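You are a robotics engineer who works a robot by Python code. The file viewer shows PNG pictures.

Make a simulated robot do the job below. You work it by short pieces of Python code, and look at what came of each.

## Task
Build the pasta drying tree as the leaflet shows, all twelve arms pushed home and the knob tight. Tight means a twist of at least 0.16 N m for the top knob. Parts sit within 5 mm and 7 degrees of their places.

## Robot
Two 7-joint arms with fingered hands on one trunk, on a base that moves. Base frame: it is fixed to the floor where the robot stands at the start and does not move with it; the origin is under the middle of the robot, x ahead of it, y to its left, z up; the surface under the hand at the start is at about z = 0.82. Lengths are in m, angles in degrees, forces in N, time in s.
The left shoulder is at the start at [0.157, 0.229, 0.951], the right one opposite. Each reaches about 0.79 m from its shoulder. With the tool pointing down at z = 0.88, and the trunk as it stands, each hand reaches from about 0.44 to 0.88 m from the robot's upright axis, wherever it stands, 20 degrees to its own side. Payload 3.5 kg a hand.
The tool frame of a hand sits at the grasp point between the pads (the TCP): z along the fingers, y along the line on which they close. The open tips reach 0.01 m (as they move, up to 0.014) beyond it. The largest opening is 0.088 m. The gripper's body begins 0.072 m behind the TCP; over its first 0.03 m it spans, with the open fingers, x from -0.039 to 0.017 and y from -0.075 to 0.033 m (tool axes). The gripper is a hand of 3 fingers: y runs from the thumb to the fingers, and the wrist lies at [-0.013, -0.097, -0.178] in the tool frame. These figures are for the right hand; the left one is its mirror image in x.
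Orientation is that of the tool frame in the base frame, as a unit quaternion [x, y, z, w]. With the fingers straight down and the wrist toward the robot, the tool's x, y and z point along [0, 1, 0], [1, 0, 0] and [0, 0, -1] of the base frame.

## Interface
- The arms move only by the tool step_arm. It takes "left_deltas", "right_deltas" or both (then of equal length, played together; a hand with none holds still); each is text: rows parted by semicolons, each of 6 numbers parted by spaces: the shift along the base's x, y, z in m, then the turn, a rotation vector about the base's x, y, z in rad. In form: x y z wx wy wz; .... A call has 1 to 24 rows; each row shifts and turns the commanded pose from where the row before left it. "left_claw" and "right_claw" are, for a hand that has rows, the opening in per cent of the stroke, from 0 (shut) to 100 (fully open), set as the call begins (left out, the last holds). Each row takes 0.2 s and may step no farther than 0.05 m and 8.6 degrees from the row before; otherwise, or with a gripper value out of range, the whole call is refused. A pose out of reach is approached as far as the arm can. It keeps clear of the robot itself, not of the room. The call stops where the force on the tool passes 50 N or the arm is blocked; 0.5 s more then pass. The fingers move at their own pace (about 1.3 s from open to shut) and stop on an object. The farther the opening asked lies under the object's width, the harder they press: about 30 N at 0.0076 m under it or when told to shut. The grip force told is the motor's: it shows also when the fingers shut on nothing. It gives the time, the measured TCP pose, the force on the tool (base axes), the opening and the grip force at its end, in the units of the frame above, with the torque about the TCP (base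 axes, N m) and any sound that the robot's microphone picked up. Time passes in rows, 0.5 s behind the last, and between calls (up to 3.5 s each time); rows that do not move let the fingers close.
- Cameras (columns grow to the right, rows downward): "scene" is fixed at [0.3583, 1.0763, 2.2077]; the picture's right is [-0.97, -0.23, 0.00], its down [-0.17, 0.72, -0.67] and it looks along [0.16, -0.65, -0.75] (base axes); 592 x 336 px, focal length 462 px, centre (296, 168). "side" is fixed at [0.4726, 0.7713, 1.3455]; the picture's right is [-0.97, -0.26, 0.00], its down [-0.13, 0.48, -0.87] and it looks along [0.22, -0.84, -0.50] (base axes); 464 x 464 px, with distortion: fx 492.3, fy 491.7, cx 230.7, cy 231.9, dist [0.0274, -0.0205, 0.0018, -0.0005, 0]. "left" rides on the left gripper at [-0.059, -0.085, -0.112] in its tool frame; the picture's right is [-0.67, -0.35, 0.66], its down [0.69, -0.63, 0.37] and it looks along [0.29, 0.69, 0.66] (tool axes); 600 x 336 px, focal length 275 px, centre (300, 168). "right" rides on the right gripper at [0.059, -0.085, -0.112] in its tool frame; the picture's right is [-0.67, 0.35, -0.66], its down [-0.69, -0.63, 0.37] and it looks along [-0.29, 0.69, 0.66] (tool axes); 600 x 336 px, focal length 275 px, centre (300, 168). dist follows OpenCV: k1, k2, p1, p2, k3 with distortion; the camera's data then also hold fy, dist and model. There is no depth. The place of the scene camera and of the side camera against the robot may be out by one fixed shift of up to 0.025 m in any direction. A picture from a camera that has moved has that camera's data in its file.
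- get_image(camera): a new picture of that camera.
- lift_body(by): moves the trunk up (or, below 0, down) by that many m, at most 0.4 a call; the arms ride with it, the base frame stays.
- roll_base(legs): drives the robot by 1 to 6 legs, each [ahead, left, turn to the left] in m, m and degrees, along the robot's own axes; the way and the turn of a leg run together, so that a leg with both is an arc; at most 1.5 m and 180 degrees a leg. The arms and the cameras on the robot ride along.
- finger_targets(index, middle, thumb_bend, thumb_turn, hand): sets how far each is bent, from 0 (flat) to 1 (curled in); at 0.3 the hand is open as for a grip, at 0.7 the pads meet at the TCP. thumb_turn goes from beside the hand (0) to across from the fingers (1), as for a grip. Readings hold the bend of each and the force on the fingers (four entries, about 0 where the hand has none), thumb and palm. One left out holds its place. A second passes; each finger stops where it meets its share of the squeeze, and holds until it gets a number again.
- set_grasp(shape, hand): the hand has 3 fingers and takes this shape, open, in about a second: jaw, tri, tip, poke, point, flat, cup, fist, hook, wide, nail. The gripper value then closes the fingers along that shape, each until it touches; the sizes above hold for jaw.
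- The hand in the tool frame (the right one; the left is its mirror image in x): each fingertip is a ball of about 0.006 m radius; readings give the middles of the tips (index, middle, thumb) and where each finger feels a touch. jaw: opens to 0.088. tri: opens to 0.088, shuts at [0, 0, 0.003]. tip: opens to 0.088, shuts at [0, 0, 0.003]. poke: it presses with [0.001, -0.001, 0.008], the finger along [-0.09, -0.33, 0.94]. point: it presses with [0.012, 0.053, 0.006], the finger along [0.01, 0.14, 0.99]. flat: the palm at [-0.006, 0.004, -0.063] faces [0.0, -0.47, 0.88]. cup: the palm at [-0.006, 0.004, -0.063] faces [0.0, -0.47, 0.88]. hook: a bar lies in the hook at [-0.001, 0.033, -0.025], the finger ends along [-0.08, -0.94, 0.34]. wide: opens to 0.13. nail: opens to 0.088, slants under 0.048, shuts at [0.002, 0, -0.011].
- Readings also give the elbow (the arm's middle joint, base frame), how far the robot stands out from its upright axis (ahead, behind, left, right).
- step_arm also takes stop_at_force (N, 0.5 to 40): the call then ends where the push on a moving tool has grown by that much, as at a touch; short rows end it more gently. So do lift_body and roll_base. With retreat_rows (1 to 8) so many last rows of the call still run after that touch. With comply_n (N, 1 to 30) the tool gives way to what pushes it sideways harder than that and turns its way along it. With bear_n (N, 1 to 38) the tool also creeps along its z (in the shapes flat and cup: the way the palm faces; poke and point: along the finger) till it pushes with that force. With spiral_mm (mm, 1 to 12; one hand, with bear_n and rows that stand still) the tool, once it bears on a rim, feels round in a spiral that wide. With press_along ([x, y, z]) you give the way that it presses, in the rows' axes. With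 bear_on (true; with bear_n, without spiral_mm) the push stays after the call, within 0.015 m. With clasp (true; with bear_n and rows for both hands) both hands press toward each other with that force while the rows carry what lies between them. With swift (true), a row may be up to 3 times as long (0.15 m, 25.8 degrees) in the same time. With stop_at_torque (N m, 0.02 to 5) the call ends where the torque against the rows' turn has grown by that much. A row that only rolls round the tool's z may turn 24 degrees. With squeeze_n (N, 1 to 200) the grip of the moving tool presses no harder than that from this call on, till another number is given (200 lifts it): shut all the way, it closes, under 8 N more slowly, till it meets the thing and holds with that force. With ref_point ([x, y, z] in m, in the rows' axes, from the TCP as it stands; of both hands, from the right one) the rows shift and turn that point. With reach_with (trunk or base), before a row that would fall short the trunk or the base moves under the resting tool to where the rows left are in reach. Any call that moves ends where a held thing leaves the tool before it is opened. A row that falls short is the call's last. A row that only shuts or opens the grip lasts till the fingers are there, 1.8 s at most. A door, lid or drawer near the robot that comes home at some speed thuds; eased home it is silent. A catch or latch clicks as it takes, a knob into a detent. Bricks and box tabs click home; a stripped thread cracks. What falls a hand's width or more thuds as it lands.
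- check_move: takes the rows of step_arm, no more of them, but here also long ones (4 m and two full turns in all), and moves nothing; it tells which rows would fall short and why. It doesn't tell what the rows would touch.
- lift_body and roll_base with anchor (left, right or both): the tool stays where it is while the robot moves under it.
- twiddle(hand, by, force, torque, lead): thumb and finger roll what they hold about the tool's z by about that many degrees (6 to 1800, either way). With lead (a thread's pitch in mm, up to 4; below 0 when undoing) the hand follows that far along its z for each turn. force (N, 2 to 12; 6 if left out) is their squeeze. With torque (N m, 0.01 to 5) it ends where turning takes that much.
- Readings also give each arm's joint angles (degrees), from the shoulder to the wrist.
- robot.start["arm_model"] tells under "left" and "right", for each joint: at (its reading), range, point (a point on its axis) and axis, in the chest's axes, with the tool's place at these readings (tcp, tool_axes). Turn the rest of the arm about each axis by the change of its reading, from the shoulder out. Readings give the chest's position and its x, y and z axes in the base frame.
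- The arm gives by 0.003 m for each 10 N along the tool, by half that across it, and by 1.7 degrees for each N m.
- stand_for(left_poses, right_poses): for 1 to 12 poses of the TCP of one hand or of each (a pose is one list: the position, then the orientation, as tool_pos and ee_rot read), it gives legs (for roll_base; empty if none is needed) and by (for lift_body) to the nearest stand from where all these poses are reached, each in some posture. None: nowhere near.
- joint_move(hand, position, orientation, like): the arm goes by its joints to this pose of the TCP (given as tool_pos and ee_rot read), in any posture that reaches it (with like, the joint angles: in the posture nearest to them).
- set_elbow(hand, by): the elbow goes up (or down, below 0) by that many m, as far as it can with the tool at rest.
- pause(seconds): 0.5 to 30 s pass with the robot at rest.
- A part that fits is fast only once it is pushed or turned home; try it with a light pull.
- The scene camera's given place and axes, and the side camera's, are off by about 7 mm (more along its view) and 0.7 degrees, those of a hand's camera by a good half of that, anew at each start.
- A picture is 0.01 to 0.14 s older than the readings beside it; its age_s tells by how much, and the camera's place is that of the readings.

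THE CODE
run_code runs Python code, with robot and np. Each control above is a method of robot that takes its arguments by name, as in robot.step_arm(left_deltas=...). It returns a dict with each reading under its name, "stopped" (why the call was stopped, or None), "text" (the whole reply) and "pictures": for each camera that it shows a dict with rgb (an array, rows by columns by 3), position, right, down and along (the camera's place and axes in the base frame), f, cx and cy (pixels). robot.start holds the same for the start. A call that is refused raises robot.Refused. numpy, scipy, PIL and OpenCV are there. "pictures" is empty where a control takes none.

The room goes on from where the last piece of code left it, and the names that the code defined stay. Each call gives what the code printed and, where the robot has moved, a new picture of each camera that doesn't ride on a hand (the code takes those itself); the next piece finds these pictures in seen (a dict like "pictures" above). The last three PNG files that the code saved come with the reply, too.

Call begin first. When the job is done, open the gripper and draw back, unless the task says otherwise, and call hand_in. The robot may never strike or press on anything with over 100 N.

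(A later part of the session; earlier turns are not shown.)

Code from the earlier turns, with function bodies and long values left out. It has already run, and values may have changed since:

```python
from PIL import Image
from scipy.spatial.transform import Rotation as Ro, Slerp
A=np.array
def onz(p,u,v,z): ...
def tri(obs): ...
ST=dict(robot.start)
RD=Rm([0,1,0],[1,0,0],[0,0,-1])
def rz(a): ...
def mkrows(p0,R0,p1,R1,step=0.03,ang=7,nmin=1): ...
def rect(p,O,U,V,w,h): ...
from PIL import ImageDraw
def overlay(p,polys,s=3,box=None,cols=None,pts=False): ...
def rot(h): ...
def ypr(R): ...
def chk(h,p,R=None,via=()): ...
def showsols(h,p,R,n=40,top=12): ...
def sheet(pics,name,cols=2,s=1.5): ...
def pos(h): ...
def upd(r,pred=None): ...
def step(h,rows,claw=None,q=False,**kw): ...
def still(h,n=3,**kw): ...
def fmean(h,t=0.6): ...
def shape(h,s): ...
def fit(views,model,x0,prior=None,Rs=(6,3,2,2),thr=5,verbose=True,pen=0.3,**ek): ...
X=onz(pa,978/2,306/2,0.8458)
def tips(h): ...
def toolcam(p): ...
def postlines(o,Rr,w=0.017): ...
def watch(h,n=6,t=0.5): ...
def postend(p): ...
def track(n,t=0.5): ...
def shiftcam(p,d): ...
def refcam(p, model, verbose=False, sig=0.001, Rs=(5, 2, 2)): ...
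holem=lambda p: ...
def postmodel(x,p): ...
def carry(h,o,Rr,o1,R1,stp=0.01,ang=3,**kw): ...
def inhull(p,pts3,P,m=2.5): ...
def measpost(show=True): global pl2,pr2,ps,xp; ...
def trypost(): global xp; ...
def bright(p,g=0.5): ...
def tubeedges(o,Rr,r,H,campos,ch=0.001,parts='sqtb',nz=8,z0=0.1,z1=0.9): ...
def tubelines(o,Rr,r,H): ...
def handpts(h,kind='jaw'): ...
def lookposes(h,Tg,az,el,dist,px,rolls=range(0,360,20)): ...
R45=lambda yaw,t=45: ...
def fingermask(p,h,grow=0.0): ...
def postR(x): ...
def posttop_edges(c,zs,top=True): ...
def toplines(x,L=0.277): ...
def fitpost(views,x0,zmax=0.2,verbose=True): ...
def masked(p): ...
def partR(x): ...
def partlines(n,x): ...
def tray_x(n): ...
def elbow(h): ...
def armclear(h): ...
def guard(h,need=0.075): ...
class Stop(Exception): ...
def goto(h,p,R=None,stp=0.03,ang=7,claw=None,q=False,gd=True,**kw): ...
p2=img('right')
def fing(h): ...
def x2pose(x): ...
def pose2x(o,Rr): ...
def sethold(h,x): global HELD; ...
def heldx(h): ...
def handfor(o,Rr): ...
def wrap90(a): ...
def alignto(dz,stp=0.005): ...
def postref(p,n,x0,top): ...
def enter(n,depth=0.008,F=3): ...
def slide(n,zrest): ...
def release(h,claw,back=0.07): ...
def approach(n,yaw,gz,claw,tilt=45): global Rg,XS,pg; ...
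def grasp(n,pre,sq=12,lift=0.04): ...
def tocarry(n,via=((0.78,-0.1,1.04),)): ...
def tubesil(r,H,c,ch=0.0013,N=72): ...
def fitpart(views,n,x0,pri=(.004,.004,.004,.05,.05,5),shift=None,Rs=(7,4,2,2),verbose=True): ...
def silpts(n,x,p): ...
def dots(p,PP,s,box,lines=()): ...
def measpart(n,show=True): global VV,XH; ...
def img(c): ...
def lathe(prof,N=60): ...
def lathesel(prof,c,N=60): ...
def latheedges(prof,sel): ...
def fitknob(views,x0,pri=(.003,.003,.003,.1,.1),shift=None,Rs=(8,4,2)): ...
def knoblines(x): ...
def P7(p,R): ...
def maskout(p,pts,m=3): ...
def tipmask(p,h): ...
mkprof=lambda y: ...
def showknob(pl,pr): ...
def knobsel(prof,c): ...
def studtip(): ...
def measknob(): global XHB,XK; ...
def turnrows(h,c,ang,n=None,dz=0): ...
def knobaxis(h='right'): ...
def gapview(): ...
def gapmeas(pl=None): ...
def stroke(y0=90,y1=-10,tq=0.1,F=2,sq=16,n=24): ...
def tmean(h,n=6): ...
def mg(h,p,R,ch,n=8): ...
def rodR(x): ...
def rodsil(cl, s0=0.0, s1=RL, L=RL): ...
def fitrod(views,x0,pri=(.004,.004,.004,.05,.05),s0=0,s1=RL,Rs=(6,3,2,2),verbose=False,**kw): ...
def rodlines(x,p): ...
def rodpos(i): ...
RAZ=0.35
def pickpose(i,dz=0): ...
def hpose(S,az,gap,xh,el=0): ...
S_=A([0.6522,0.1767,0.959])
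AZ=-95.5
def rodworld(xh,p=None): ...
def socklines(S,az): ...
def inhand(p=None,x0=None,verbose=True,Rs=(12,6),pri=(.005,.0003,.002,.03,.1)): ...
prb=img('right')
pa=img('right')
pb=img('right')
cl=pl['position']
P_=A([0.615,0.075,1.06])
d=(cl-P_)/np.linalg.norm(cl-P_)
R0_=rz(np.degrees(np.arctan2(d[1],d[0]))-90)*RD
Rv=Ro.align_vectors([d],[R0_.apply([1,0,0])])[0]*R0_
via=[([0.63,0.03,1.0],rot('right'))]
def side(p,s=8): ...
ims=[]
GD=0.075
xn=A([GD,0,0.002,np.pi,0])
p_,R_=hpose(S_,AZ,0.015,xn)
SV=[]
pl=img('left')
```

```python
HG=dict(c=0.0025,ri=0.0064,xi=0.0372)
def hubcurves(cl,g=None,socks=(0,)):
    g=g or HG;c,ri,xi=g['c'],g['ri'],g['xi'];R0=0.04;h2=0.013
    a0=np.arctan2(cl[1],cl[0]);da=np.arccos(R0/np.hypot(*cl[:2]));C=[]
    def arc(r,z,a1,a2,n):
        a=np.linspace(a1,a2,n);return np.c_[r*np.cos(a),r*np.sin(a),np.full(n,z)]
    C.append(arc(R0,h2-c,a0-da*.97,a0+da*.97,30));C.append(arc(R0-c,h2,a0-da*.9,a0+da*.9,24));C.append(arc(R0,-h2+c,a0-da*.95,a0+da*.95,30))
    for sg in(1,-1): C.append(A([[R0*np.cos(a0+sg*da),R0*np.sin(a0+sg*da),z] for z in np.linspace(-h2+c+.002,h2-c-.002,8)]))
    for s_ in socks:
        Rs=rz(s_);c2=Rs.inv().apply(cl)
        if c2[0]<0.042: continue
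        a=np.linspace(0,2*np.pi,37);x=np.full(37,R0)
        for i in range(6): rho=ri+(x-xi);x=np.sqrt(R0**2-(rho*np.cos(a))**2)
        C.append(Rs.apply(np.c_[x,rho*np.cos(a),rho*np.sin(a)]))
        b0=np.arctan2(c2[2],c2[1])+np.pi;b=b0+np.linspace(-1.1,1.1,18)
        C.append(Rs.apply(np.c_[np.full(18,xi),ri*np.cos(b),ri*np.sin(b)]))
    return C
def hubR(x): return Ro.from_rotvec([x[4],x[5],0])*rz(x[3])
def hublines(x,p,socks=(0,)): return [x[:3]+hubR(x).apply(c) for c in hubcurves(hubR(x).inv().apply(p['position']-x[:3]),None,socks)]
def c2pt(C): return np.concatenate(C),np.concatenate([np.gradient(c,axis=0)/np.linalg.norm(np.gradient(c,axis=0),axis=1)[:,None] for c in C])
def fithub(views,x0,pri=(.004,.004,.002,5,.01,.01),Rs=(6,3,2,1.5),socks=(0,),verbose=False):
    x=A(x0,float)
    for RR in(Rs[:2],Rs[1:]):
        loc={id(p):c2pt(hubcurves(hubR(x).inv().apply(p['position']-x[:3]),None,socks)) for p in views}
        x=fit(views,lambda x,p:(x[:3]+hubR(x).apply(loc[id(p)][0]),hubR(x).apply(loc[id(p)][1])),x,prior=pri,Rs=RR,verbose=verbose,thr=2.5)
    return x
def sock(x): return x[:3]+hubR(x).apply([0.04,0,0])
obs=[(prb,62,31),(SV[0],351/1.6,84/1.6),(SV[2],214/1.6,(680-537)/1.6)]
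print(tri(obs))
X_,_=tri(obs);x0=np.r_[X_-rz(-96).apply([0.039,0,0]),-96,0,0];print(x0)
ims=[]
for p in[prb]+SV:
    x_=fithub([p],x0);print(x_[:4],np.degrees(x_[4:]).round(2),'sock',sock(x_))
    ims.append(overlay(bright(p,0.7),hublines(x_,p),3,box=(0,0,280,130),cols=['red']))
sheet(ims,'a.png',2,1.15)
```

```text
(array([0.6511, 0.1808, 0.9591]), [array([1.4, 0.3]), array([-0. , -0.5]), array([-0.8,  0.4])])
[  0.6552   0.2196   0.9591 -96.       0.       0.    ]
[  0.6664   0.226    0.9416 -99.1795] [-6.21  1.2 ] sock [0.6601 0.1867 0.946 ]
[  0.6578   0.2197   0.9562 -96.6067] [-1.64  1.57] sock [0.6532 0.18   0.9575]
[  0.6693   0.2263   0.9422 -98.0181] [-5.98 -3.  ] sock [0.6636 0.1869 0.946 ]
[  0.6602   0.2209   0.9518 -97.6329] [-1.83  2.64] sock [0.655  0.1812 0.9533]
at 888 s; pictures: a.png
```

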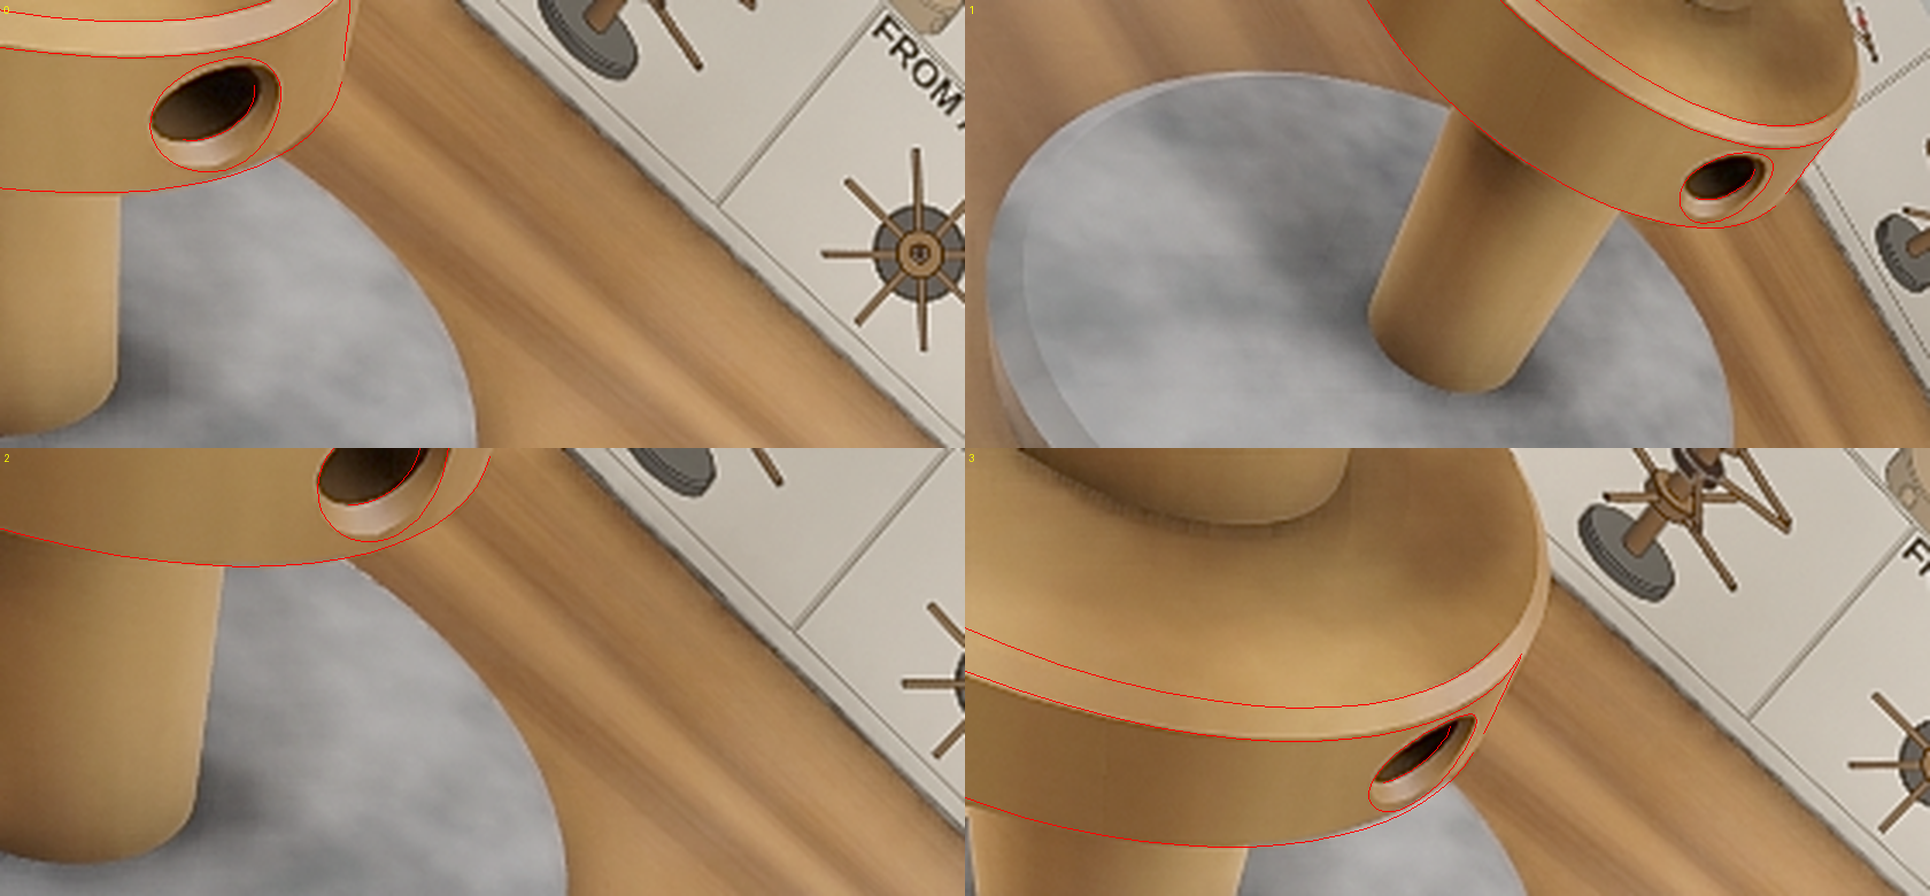

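```python
def hubcurves(cl,g=None,socks=(0,)):
    g=g or HG;c,ri,xi,k,c2_=g['c'],g['ri'],g['xi'],g['k'],g['cb'];R0=0.04;h2=0.013
    a0=np.arctan2(cl[1],cl[0]);da=np.arccos(R0/np.hypot(*cl[:2]));C=[]
    def arc(r,z,a1,a2,n):
        a=np.linspace(a1,a2,n);return np.c_[r*np.cos(a),r*np.sin(a),np.full(n,z)]
    C.append(arc(R0,h2-c,a0-da*.97,a0+da*.97,30));C.append(arc(R0-c,h2,a0-da*.9,a0+da*.9,24));C.append(arc(R0,-h2+c2_,a0-da*.95,a0+da*.95,30))
    for sg in(1,-1): C.append(A([[R0*np.cos(a0+sg*da),R0*np.sin(a0+sg*da),z] for z in np.linspace(-h2+c+.002,h2-c-.002,8)]))
    C.append(arc(R0-c,h2,a0+da*1.5,a0+2*np.pi-da*1.5,30)[[0,1,2,3,4,5]]);C.append(arc(R0-c,h2,a0+da*1.5,a0+2*np.pi-da*1.5,30)[-6:])
    for s_ in socks:
        Rs=rz(s_);c2=Rs.inv().apply(cl)
        if c2[0]<0.042: continue
        a=np.linspace(0,2*np.pi,37);x=np.full(37,R0)
        for i in range(6): rho=ri+k*(x-xi);x=np.sqrt(R0**2-(rho*np.cos(a))**2)
        C.append(Rs.apply(np.c_[x,rho*np.cos(a),rho*np.sin(a)]))
        b0=np.arctan2(c2[2],c2[1])+np.pi;b=b0+np.linspace(-1.1,1.1,18)
        C.append(Rs.apply(np.c_[np.full(18,xi),ri*np.cos(b),ri*np.sin(b)]))
    return C
HG=dict(c=0.0025,ri=0.0061,xi=0.0375,k=0.8,cb=0.0025)
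vs=[prb]+SV;idx={id(p):i for i,p in enumerate(vs)}
y=np.r_[x0,0.0025,0.0061,0.0375,0.8,0.0025,np.zeros(12)]
pri=[.004,.004,.0001,5,.003,.003,.001,.0005,.001,.3,.001]+[0.0003]*12
for RR in((5,3),(2,1.5),(1.5,1.5)):
    cls={id(p):hubR(y).inv().apply(p['position']-y[:3]) for p in vs}
    def m(y,p):
        i=idx[id(p)];P,T=c2pt(hubcurves(cls[id(p)],dict(c=y[6],ri=y[7],xi=y[8],k=y[9],cb=y[10])));return y[:3]+hubR(y).apply(P)-y[11+3*i:14+3*i],hubR(y).apply(T)
    y=fit(vs,m,y,prior=pri,Rs=RR,thr=2.5,verbose=False)
print(y[:4],np.degrees(y[4:6]),y[6:11],(y[11:]*1000).round(1),'sock',sock(y))
HG=dict(c=y[6],ri=y[7],xi=y[8],k=y[9],cb=y[10]);XT=y[:6].copy()
ims=[]
for p in vs:
    x_=fithub([p],XT,pri=(.003,.003,.0002,3,.002,.002));print(x_[:4],np.degrees(x_[4:]).round(2),'sock',sock(x_))
    ims.append(overlay(bright(p,0.7),hublines(x_,p),3,box=(0,0,280,130),cols=['red']))
sheet(ims,'a.png',2,1.15)
```

```text
[  0.6562   0.219    0.9593 -98.5116] [-0.1941 -0.0538] [0.002  0.006  0.0381 1.046  0.0021] [ 0.9  0.4 -1.1 -0.2  0.4 -0.  -0.7 -0.3  0.   0.  -0.4 -0.9] sock [0.6503 0.1794 0.9594]
[  0.6561   0.2189   0.9596 -98.9696] [-0.34 -0.03] sock [0.6498 0.1794 0.9598]
[  0.6564   0.2187   0.9592 -98.202 ] [-0.23  0.05] sock [0.6506 0.1791 0.9594]
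[  0.6569   0.2193   0.9593 -98.3564] [-0.14 -0.05] sock [0.6511 0.1798 0.9594]
[  0.6563   0.2194   0.96   -98.5277] [-0.2 -0.1] sock [0.6504 0.1799 0.9601]
at 888 s; pictures: a.png
```

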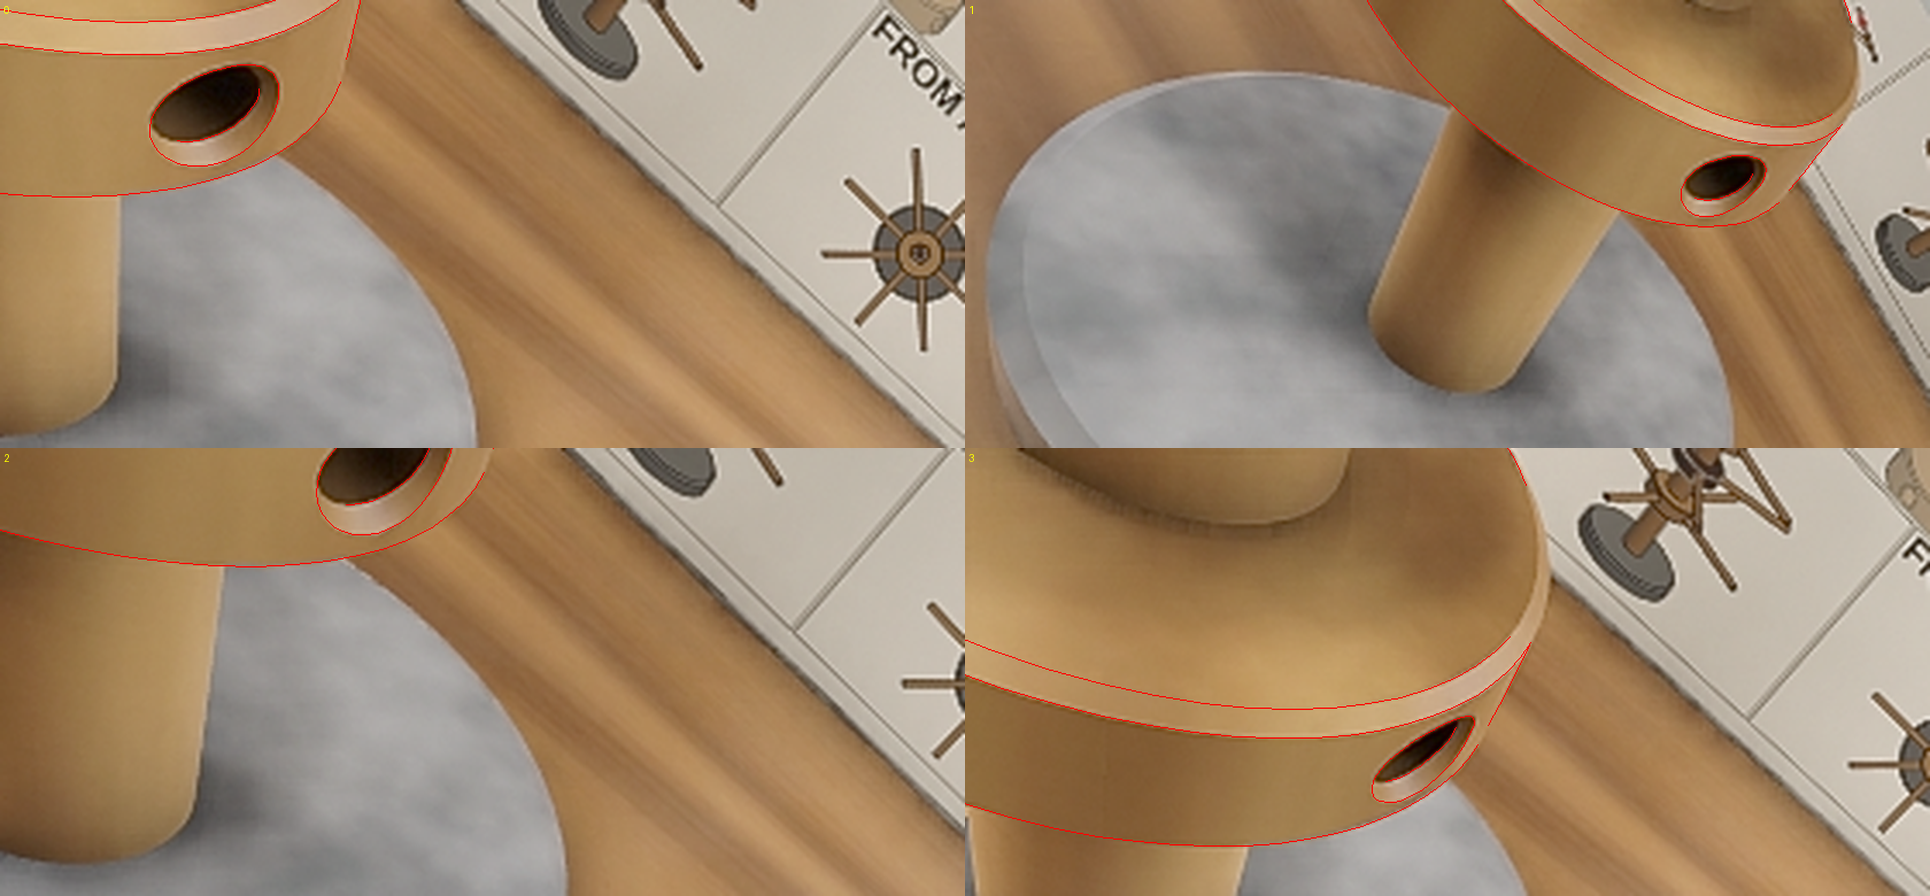

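```python
HG=dict(c=0.002,ri=0.006,xi=0.038,k=1.0,cb=0.002)
e1=onz(pb,226,167,0.826);e2=onz(pb,261,309,0.826);print(e1,e2,np.linalg.norm(e1-e2))
d=e2-e1;xr=fitrod([pb,SV[1],SV[2]],np.r_[e1,np.arctan2(d[1],d[0]),0],pri=(.004,.004,.0003,.05,.001));print(xr[:3],np.degrees(xr[3:]))
mid=xr[:3]+rodR(xr).apply([0.075,0,0]);yaw=np.degrees(xr[3])+180-90;yaw=(yaw+180)%360-180;print(mid,yaw)
Rp=rz(yaw)*RD
print(chk('right',mid+[0,0,0.04],Rp,via=[([0.64,0.04,0.93],rz(-15)*RD)]),chk('right',mid+[0,0,0.004],Rp))
showsols('right',mid+[0,0,0.004],Rp,top=5)
```

```text
[0.7418 0.0732 0.826 ] [ 0.6387 -0.0298  0.826 ] 0.14572548253036313
[0.7448 0.0735 0.8236] [-134.8468   -0.0273]
[0.6919 0.0203 0.8236] -44.846837964498775
every row is in reach every row is in reach
29 [ 111.    7. -118.   76. -121.   87.  -67.] [ 0.54 -0.13  1.19]
27 [ 104.   11. -107.   76. -137.   99.  -74.] [ 0.55 -0.16  1.15]
15 [  55.   -5.  -39.   75.   50. -149.  150.] [ 0.46 -0.15  0.94]
13 [  51.  -10.  -33.   75.  101.  145. -155.] [ 0.44 -0.14  0.93]
11 [ 123.   -2. -136.   75.  -94.   67.  -61.] [ 0.51 -0.08  1.22]
at 888 s; pictures: scene, side
```

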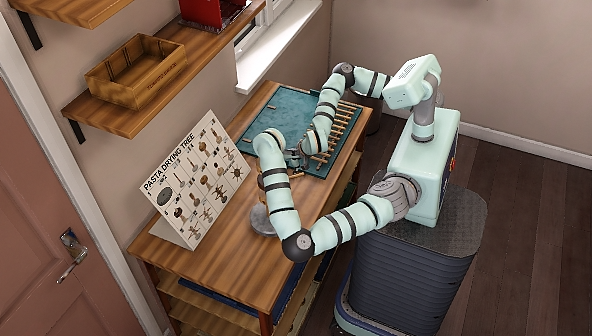

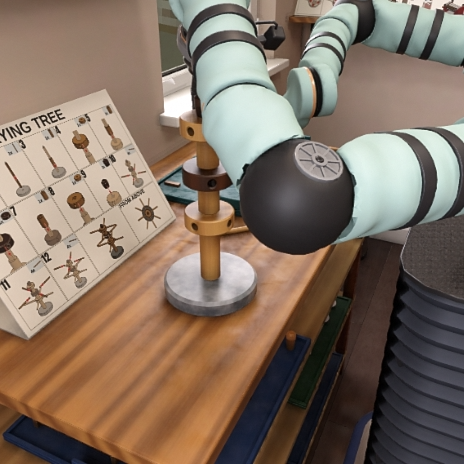

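```python
goto('right',[0.64,0.04,0.93],rz(-15)*RD,q=True)
goto('right',mid+[0,0,0.04],Rp,stp=0.02,stop_at_force=4,claw=24)
pr=img('right');xr2=fitrod([pr],np.r_[xr[:2],0.8255,xr[3],0],pri=(.004,.004,.0002,.05,.0005));print(xr2[:3],np.degrees(xr2[3:]))
overlay(bright(pr,0.7),rodlines(xr2,pr),4,box=(100,70,420,336),cols=['red']).save('a.png')
mid=xr2[:3]+rodR(xr2).apply([0.075,0,0]);print(mid)
```

```text
right t=893 pos [0.6922 0.0205 0.864 ] ypr [-44.9   0.4  -0.4] F [ 0.7  0.6 -0.4] T [-0.02  0.02 -0.01] open 0.0205 grip 0.0 q [105, 14, -101, 79, 106, -106, 169] | stops so far: 1
   elbow [ 0.554 -0.17   1.17 ] clear 0.165
[0.7424 0.0742 0.8254] [-134.9334    0.0121]
[0.6894 0.0211 0.8254]
at 893 s; pictures: scene, side, a.png
```

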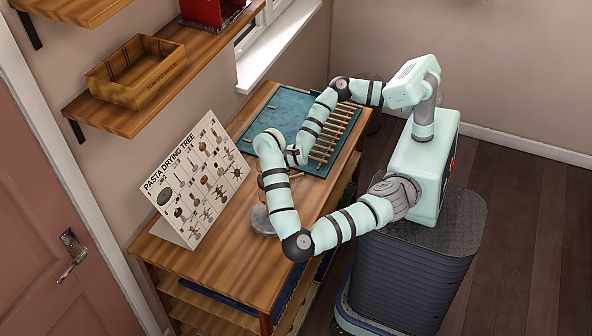

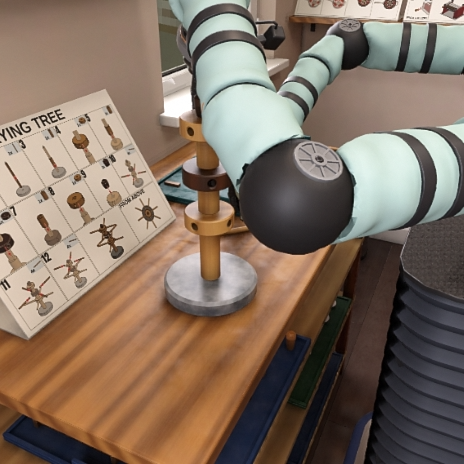

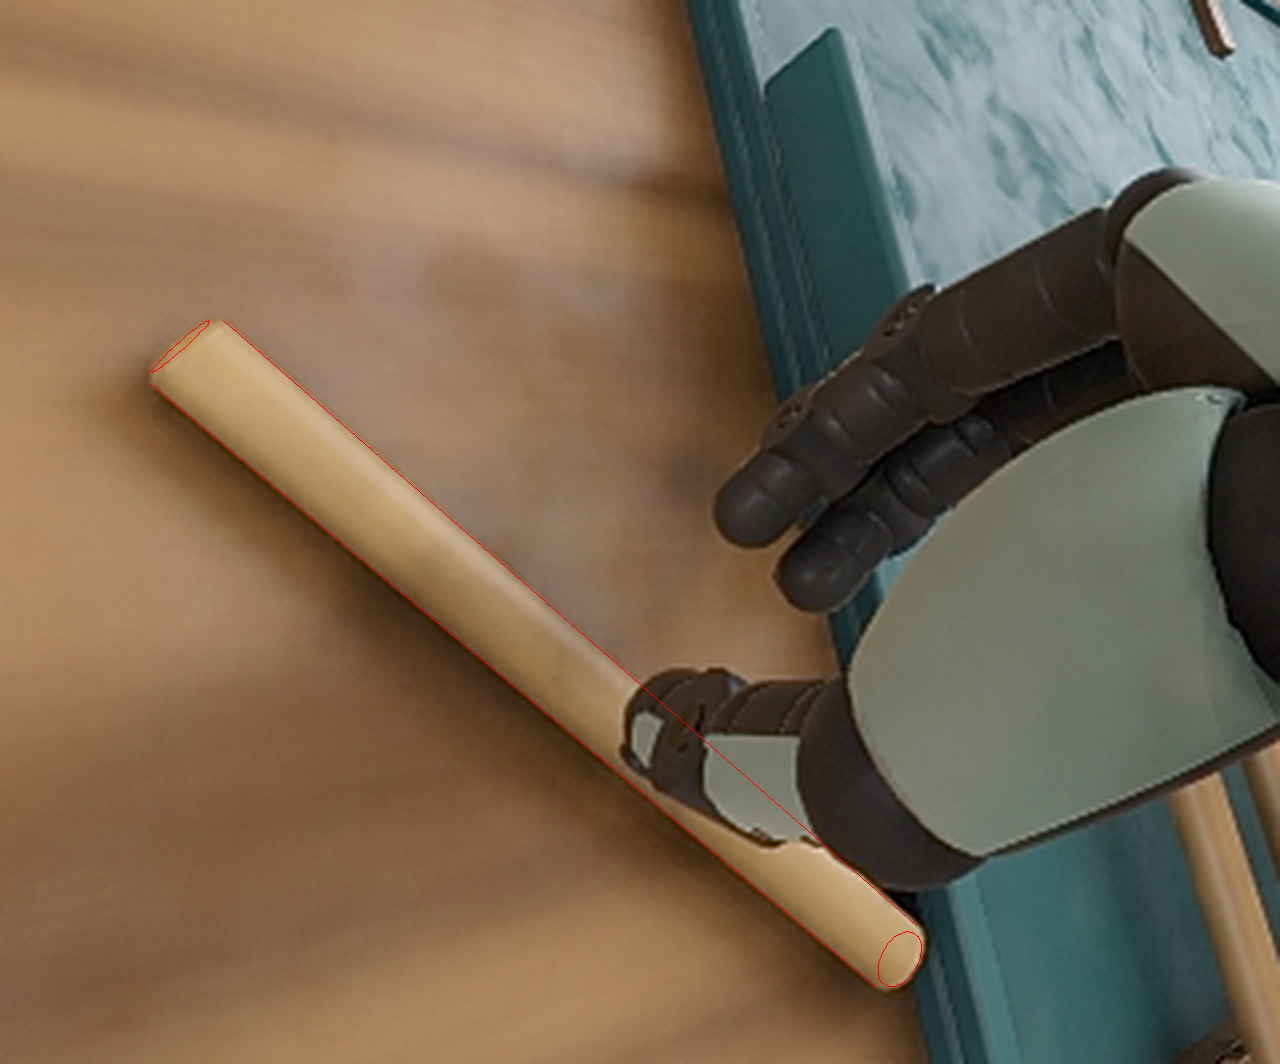

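```python
import time
pg=mid+Rp.apply([0.001,0.0005,0]);pg[2]=0.835
goto('right',pg,Rp,stp=0.01,stop_at_force=3,q=True)
r=step('right',[[0,0,-0.001,0,0,0]]*9,stop_at_force=2);fing('right');print(fmean('right'))
zt_=pos('right')[2]
def watch(n,dt,x0=None):
    out=[]
    for k in range(n):
        if k: upd(robot.pause(seconds=dt))
        t_=ST['clock'];p=img('right');out.append((t_,p,ST['right_finger forces'],ST['right_grasp_force']))
    return out
still('right',1,claw=0,squeeze_n=4);fing('right')
still('right',2,claw=0,squeeze_n=4,q=True);fing('right')
step('right',[[0,0,0.002,0,0,0]]*3,stop_at_force=5);fing('right')
W=watch(6,2.0)
step('right',[[0,0,-0.001,0,0,0]]*8,stop_at_force=1.5);still('right',2,claw=24)
x_=A([GD,0,0.003,np.pi,0])
for t_,p,ff,gf in W:
    print('%.1f'%t_,[ff[k] for k in(0,1,4)],gf,end=' ');x_,q_=inhand(p,x_,Rs=(6,4))
sheet([overlay(bright(toolcam(W[k][1]),0.7),rodlines(x_,q_),3,box=(130,90,410,336),cols=['red']) for k in(0,-1)],'a.png',2,1.1)
```

```text
right t=896 pos [0.6916 0.0211 0.8308] ypr [-45.2   0.    0. ] F [-0.5  1.2  1.1] T [ 0.    0.   -0.02] open 0.0208 grip 0.0 q [101, 11, -103, 77, 102, -104, 169] STOPPED: stopped in row 6 (right hand): the force on the tool changed by as much as was asked; the commanded pose now lies on the row's line, as far along as the tool got | stops so far: 1
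  tips [[0.0049, 0.0156, 0.003], [-0.0092, 0.0153, 0.0032], [0.0002, -0.0168, 0.0019]] F [1.0, 0.3, 0.3, 0.1] touch [[0.0082, 0.0174, 0.0105], None, [0.0035, -0.0197, 0.0104]]
[0.393  0.0743 2.3   ]
right t=897 pos [0.6909 0.0207 0.8307] ypr [-45.2  -0.1   0.1] F [ 0.7 -1.1  3.4] T [-0.05  0.02 -0.02] open 0.0070 grip 0.2 q [101, 11, -103, 77, 103, -104, 170] | stops so far: 1
  tips [[0.0048, 0.0099, 0.0038], [-0.0098, 0.0098, 0.0042], [0.0, -0.0121, 0.0032]] F [2.4, 2.6, 1.8, 0.0] touch [[0.008, 0.01, 0.0087], [-0.0067, 0.0069, 0.0076], [0.0002, -0.0072, 0.0024]]
  tips [[0.0042, 0.0086, 0.0031], [-0.0094, 0.0091, 0.0036], [0.0001, -0.0114, 0.0016]] F [2.5, 3.0, 4.9, 0.0] touch [[0.0056, 0.005, 0.0037], [-0.0083, 0.0049, 0.0049], [-0.0008, -0.0073, 0.0027]]
right t=899 pos [0.6905 0.0204 0.8363] ypr [-45.2   0.    0. ] F [ 0.3  0.7 -0.8] T [-0.04  0.02  0.01] open 0.0070 grip 4.1 q [102, 12, -103, 78, 103, -104, 170] | stops so far: 1
  tips [[0.0042, 0.0086, 0.0031], [-0.0094, 0.0091, 0.0036], [0.0001, -0.0114, 0.0016]] F [2.4, 1.8, 4.3, 0.0] touch [[0.005, 0.0049, 0.0044], [-0.0085, 0.0044, 0.0043], [0.0001, -0.0073, 0.0028]]
right t=911 pos [0.6908 0.0201 0.8321] ypr [-45.2   0.    0. ] F [ 0.9 -0.   0.6] T [-0.01 -0.01  0.02] open 0.0059 grip 4.4 q [101, 11, -103, 77, 103, -104, 169] STOPPED: stopped in row 8 (right hand): the force on the tool changed by as much as was asked; the commanded pose now lies on the row's line, as far along as the tool got | stops so far: 1
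right t=913 pos [0.6907 0.0202 0.8321] ypr [-45.2   0.    0. ] F [-0.5  0.  -0.6] T [-0.01 -0.   -0.04] open 0.0200 grip 0.0 q [101, 11, -103, 77, 103, -104, 169] | stops so far: 1
899.2 [2.4, 1.8, 4.3] 4.1 in hand: tip [75.   1.   3.8] grip yz [-0.2  5.4] az,el 0.92 1.19
901.2 [2.4, 1.6, 4.2] 3.6 in hand: tip [75.1  2.2  4.1] grip yz [-0.3  5.6] az,el 1.94 1.08
903.2 [2.4, 1.6, 4.2] 4.1 in hand: tip [75.1  2.3  4.2] grip yz [-0.3  5.6] az,el 1.99 1.03
905.2 [2.4, 1.6, 4.1] 3.9 in hand: tip [75.1  2.3  4.3] grip yz [-0.3  5.6] az,el 2.0 1.01
907.2 [2.4, 1.7, 4.0] 4.1 in hand: tip [75.1  2.3  4.2] grip yz [-0.3  5.6] az,el 1.99 1.03
909.2 [2.5, 1.8, 4.6] 3.9 in hand: tip [75.1  2.6  4.4] grip yz [-0.1  5.7] az,el 2.03 1.02
at 913 s; pictures: scene, side, a.png
```

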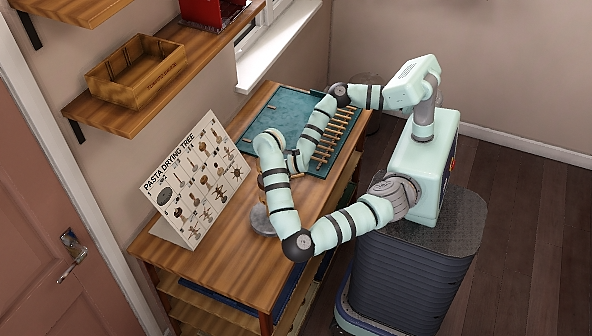

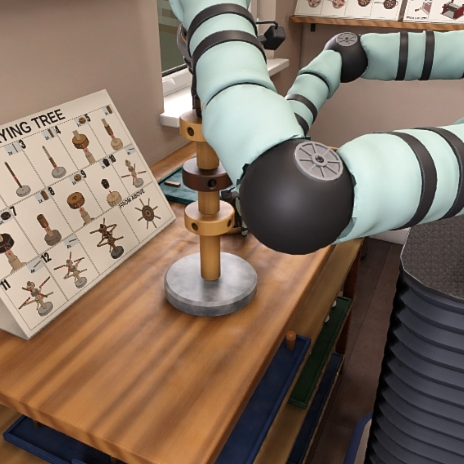

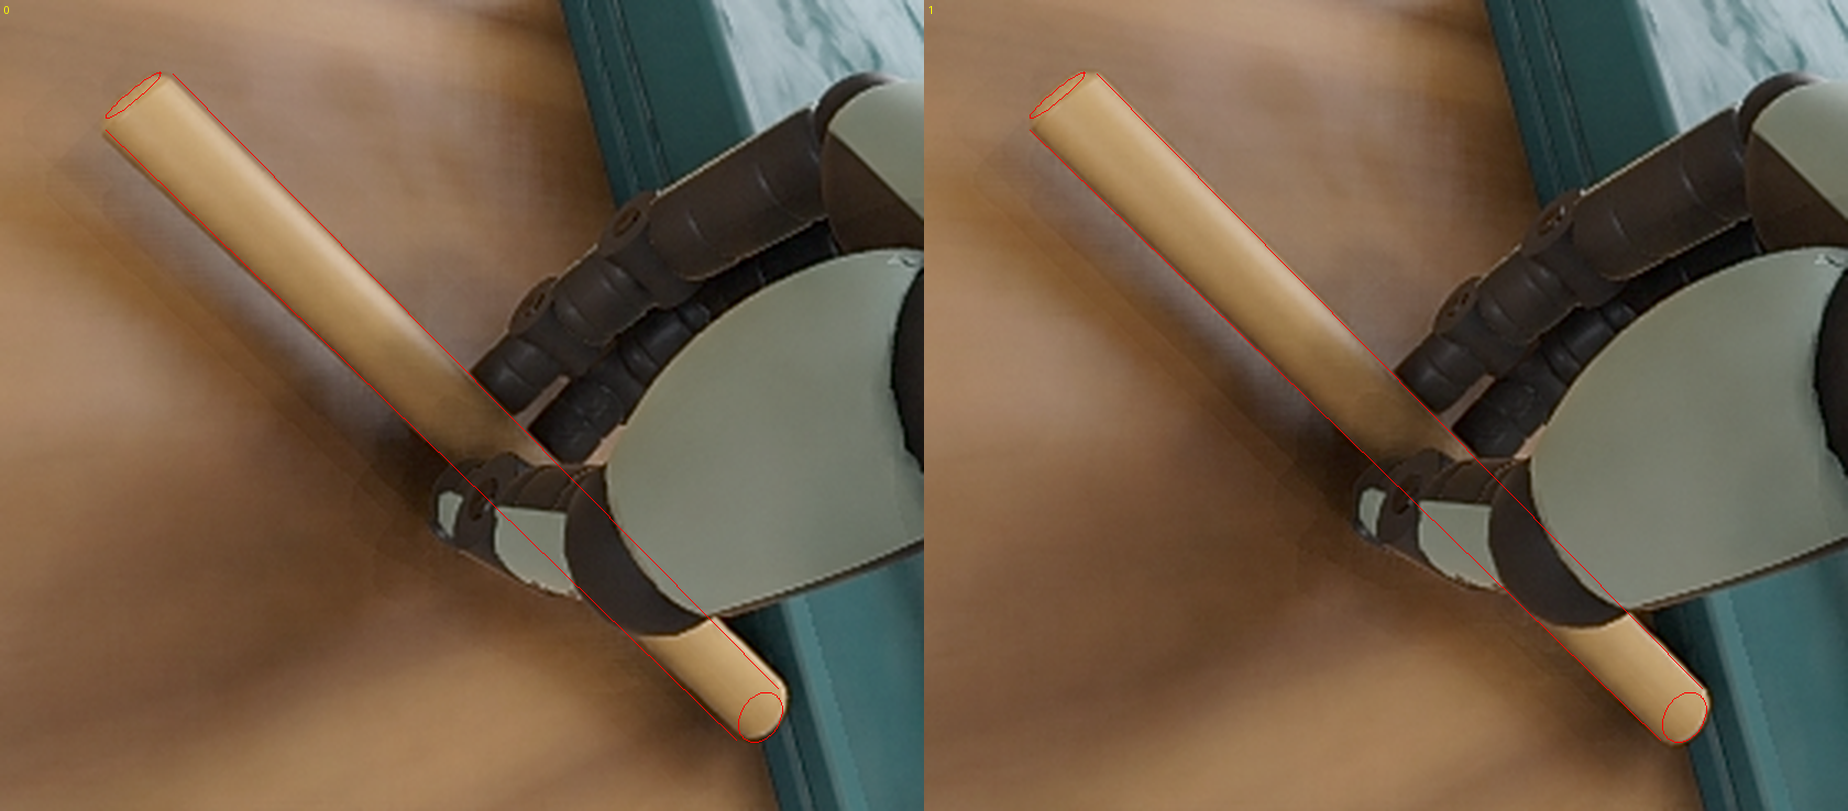

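```python
pr=img('right');xr2=fitrod([pr],np.r_[xr2[:2],0.8254,xr2[3],0],pri=(.004,.004,.0002,.05,.0005));mid=xr2[:3]+rodR(xr2).apply([0.075,0,0]);print(mid,np.degrees(xr2[3]))
Rp=rz(np.degrees(xr2[3])+90)*RD;print(ypr(Rp))
pg=mid+Rp.apply([0.001,0.0005,0]);pg[2]=0.8335
goto('right',pg,Rp,q=True);step('right',[[0,0,-0.001,0,0,0]]*6,stop_at_force=2,q=True)
def gripr(sq=4):
    still('right',1,claw=0,squeeze_n=sq,q=True);still('right',3,claw=0,squeeze_n=sq,q=True)
gripr();fing('right')
step('right',[[0,0,0.004,0,0,0]]*3,stop_at_force=5,q=True)
xh,qh=inhand(None,A([GD,0,0.005,np.pi,0]),Rs=(6,4))
assert abs(xh[2]-0.004)<0.004 and ST['right_grasp_force']>2
goto('right',[pg[0],pg[1],0.875],stp=0.015,q=True)
# tip end (tool +x) goes to the near end of the notch
p_,R_=hpose(rodpos(0)+[0,0,0.03],RAZ,0,xh);print(p_,ypr(R_),chk('right',p_,R_,via=[([0.67,0.0,0.878],rz(20)*RD)]))
goto('right',[0.67,0.0,0.878],rz(20)*RD,stp=0.02,q=True);goto('right',p_,R_,stp=0.02)
xh,qh=inhand(None,xh,Rs=(6,4))
p_,R_=hpose(rodpos(0)+[0,0,0.003],RAZ,0,xh);goto('right',p_,R_,stp=0.006,stop_at_force=2,q=True)
step('right',[[0,0,-0.001,0,0,0]]*4,stop_at_force=1.2)
still('right',2,claw=26);pr=img('right')
x_=fitrod([pr],np.r_[rodpos(0),np.radians(RAZ),0],pri=(.003,.003,.002,.02,.02));print(x_[:3]-rodpos(0),np.degrees(x_[3:]))
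overlay(bright(pr,0.7),rodlines(x_,pr),4,box=(100,70,420,336),cols=['red']).save('a.png')
```

```text
[0.6916 0.0201 0.825 ] -137.07528498195785
[-47.1   0.    0. ]
right t=914 pos [0.692  0.0202 0.83  ] ypr [-46.8  -0.3  -0.2] F [0.3 0.1 1.4] T [ 0.01  0.02 -0.02] open 0.0196 grip 0.0 q [101, 11, -103, 76, 104, -104, 170] STOPPED: stopped in row 3 (right hand): the force on the tool changed by as much as was asked; the commanded pose now lies on the row's line, as far along as the tool got | stops so far: 1
  tips [[0.0053, 0.0087, 0.0045], [-0.0093, 0.0086, 0.0031], [-0.0004, -0.0127, 0.0032]] F [2.9, 1.6, 4.5, 0.0] touch [[0.0067, 0.0036, 0.0048], [-0.009, 0.0043, 0.0042], [0.0, -0.0077, 0.0032]]
in hand: tip [74.   0.4  6.5] grip yz [-0.6  5.3] az,el 0.7 -0.92
[ 0.6441 -0.0736  0.879 ] [91.1 -0.   0.9] every row is in reach
right t=924 pos [ 0.6437 -0.0738  0.8789] ypr [91.1  0.1  1. ] F [ 0.6 -0.3  0.2] T [-0.02  0.02  0.02] open 0.0060 grip 3.8 q [87, 56, -89, 101, 126, -46, -30] | stops so far: 1
   elbow [ 0.512 -0.399  1.154] clear 0.171
in hand: tip [73.7 -0.8  5.6] grip yz [-0.6  5.5] az,el -0.17 -0.06
right t=927 pos [ 0.6438 -0.0735  0.8489] ypr [90.7  0.1 -0. ] F [0.1 1.  0.6] T [0.01 0.01 0.02] open 0.0060 grip 4.1 q [85, 54, -91, 100, 123, -42, -32] | stops so far: 1
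right t=928 pos [ 0.6439 -0.0736  0.8488] ypr [90.6  0.1 -0. ] F [-0.1 -0.6 -1. ] T [ 0.   -0.01 -0.01] open 0.0205 grip 0.1 q [85, 54, -91, 100, 122, -42, -32] | stops so far: 1
[ 0.      0.0011 -0.0012] [0.368  0.0468]
at 928 s; pictures: scene, side, a.png
```

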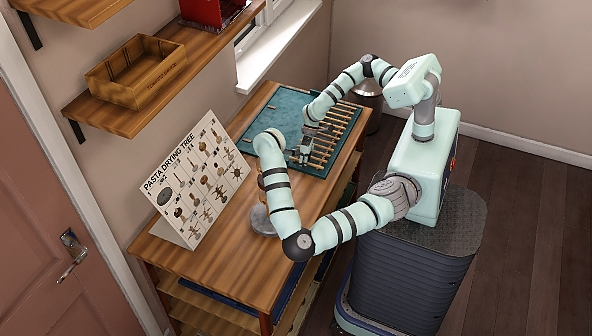

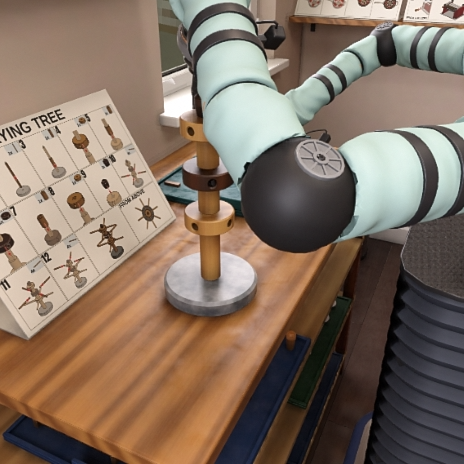

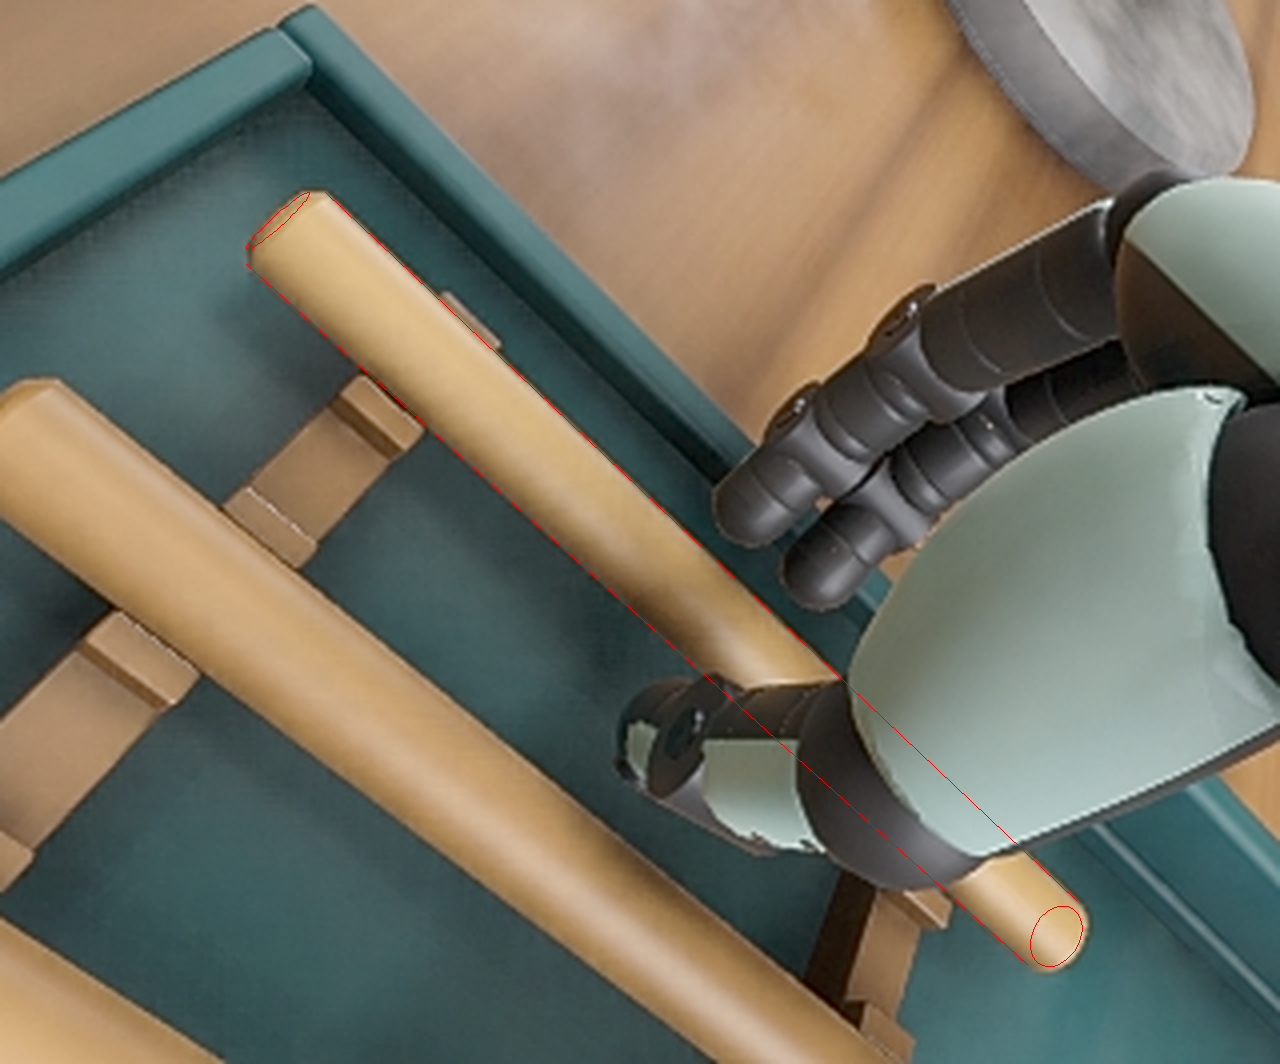

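```python
def lineup(X,xh,gap=0.012,n=3,tol=0.0005,gap2=None):
    for k in range(n):
        p=img('right');xh,q=inhand(p,xh,Rs=(5,3),verbose=False)
        xw=rodworld(xh,p);Rr=rodR(xw)
        p2=maskout(p,np.concatenate(rodlines(xw,p)),2)
        X=fithub([p2],X,pri=(.003,.003,.0005,3,.003,.003))
        Rh=hubR(X);e=Rh.inv().apply(xw[:3]-sock(X));dd=Rh.inv().apply(Rr.apply([1,0,0]))
        print('  t%.0f hub'%ST['clock'],X[:4],'tip off (gap,side,up) mm',(e*1000).round(1),'angles',np.degrees(dd[1:]).round(1),'grip z %.1f'%(1000*(xh[:3]+rodR(xh).apply([xh[0],0,0]))[2]))
        if np.hypot(*e[1:])<tol and np.hypot(*dd[1:])<0.015 or k==n-1: break
        dR=Ro.align_vectors([Rh.apply([1,0,0])],[Rr.apply([1,0,0])])[0]
        P0=p['tool']['right'][0];P1=sock(X)+Rh.apply([gap,0,0])+dR.apply(P0-xw[:3])
        step('right',mkrows(P0,RD,P1,dR*RD,0.004,2),q=True,stop_at_force=3)
    return X,xh,e,p2
def showlu(X,xh,p,name='a.png'):
    overlay(bright(p,0.7),hublines(X,p)+rodlines(rodworld(xh,p),p),4,box=(0,0,420,336),cols=['red']).save(name)
step('right',[[0,0.0003,-0.0021,0,0,0]]*2,stop_at_force=3,q=True)
gripr(4);fing('right')
step('right',[[0,0,0.004,0,0,0]]*3+[[0,0,0.012,0,0,0]]*2,stop_at_force=5,q=True)
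xh,qh=inhand(None,A([GD,0,0.002,np.pi,0]),Rs=(6,4))
p_,R_=hpose(sock(XT),XT[3],0.014,xh);print(p_,ypr(R_))
goto('right',[0.65,-0.06,0.955],rz(75)*RD,q=True);goto('right',p_+rz(XT[3]).apply([0.06,0,0]),R_,q=True);goto('right',p_,R_,stp=0.015,stop_at_force=4)
X,xh,e,p2=lineup(XT,xh)
showlu(X,xh,p2)
```

```text
tips [[0.0055, 0.0041, 0.003], [-0.0081, 0.0066, 0.0012], [0.0003, -0.0059, 0.0008]] F [0.2, 0.0, 0.1, 0.0] touch [[0.004, 0.0035, 0.0038], [-0.0095, 0.0038, 0.0039], [0.0004, -0.007, 0.0033]]
in hand: tip [74.7  1.4  3.1] grip yz [1.1 4.5] az,el 0.28 1.08
[0.6361 0.0919 0.9639] [-8.2  0.  -1.1]
right t=938 pos [0.629  0.0304 0.9648] ypr [-6.2  0.1 -1.3] F [ 0.1 -0.3  0.2] T [0.01 0.   0.04] open 0.0000 grip 4.2 q [129, 27, -107, 111, 97, -80, 143] STOPPED: stopped in row 6 (right hand): the held thing left the tool; the commanded pose is now the measured one | heard: thud / stops so far: 1
Traceback (most recent call last):
  File "code131", line 21, in <module>
    goto('right',[0.65,-0.06,0.955],rz(75)*RD,q=True);goto('right',p_+rz(XT[3]).apply([0.06,0,0]),R_,q=True);goto('right',p_,R_,stp=0.015,stop_at_force=4)
                                                      ~~~~^^^^^^^^^^^^^^^^^^^^^^^^^^^^^^^^^^^^^^^^^^^^^^^^^^
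  File "code58", line 23, in goto
    raise Stop(r['stopped'])
Stop: stopped in row 6 (right hand): the held thing left the tool; the commanded pose is now the measured one
at 938 s; pictures: scene, side
```

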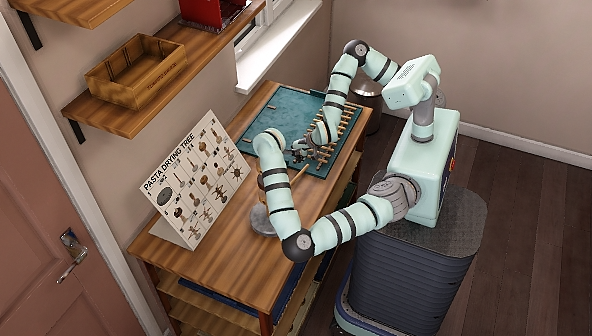

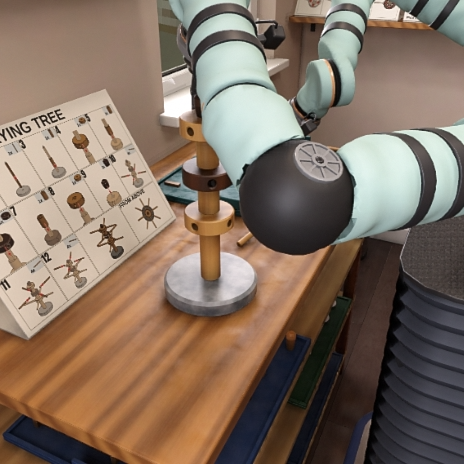

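```python
pr=img('right');pl=img('left');upd(robot.pause(seconds=1.0));pl2=img('left')
sheet([overlay(bright(qh,0.8),rodlines(xh,qh),1,cols=['red']),pr,pl,pl2],'a.png',2,1.6)
```

```text
at 939 s; pictures: scene, side, a.png
```

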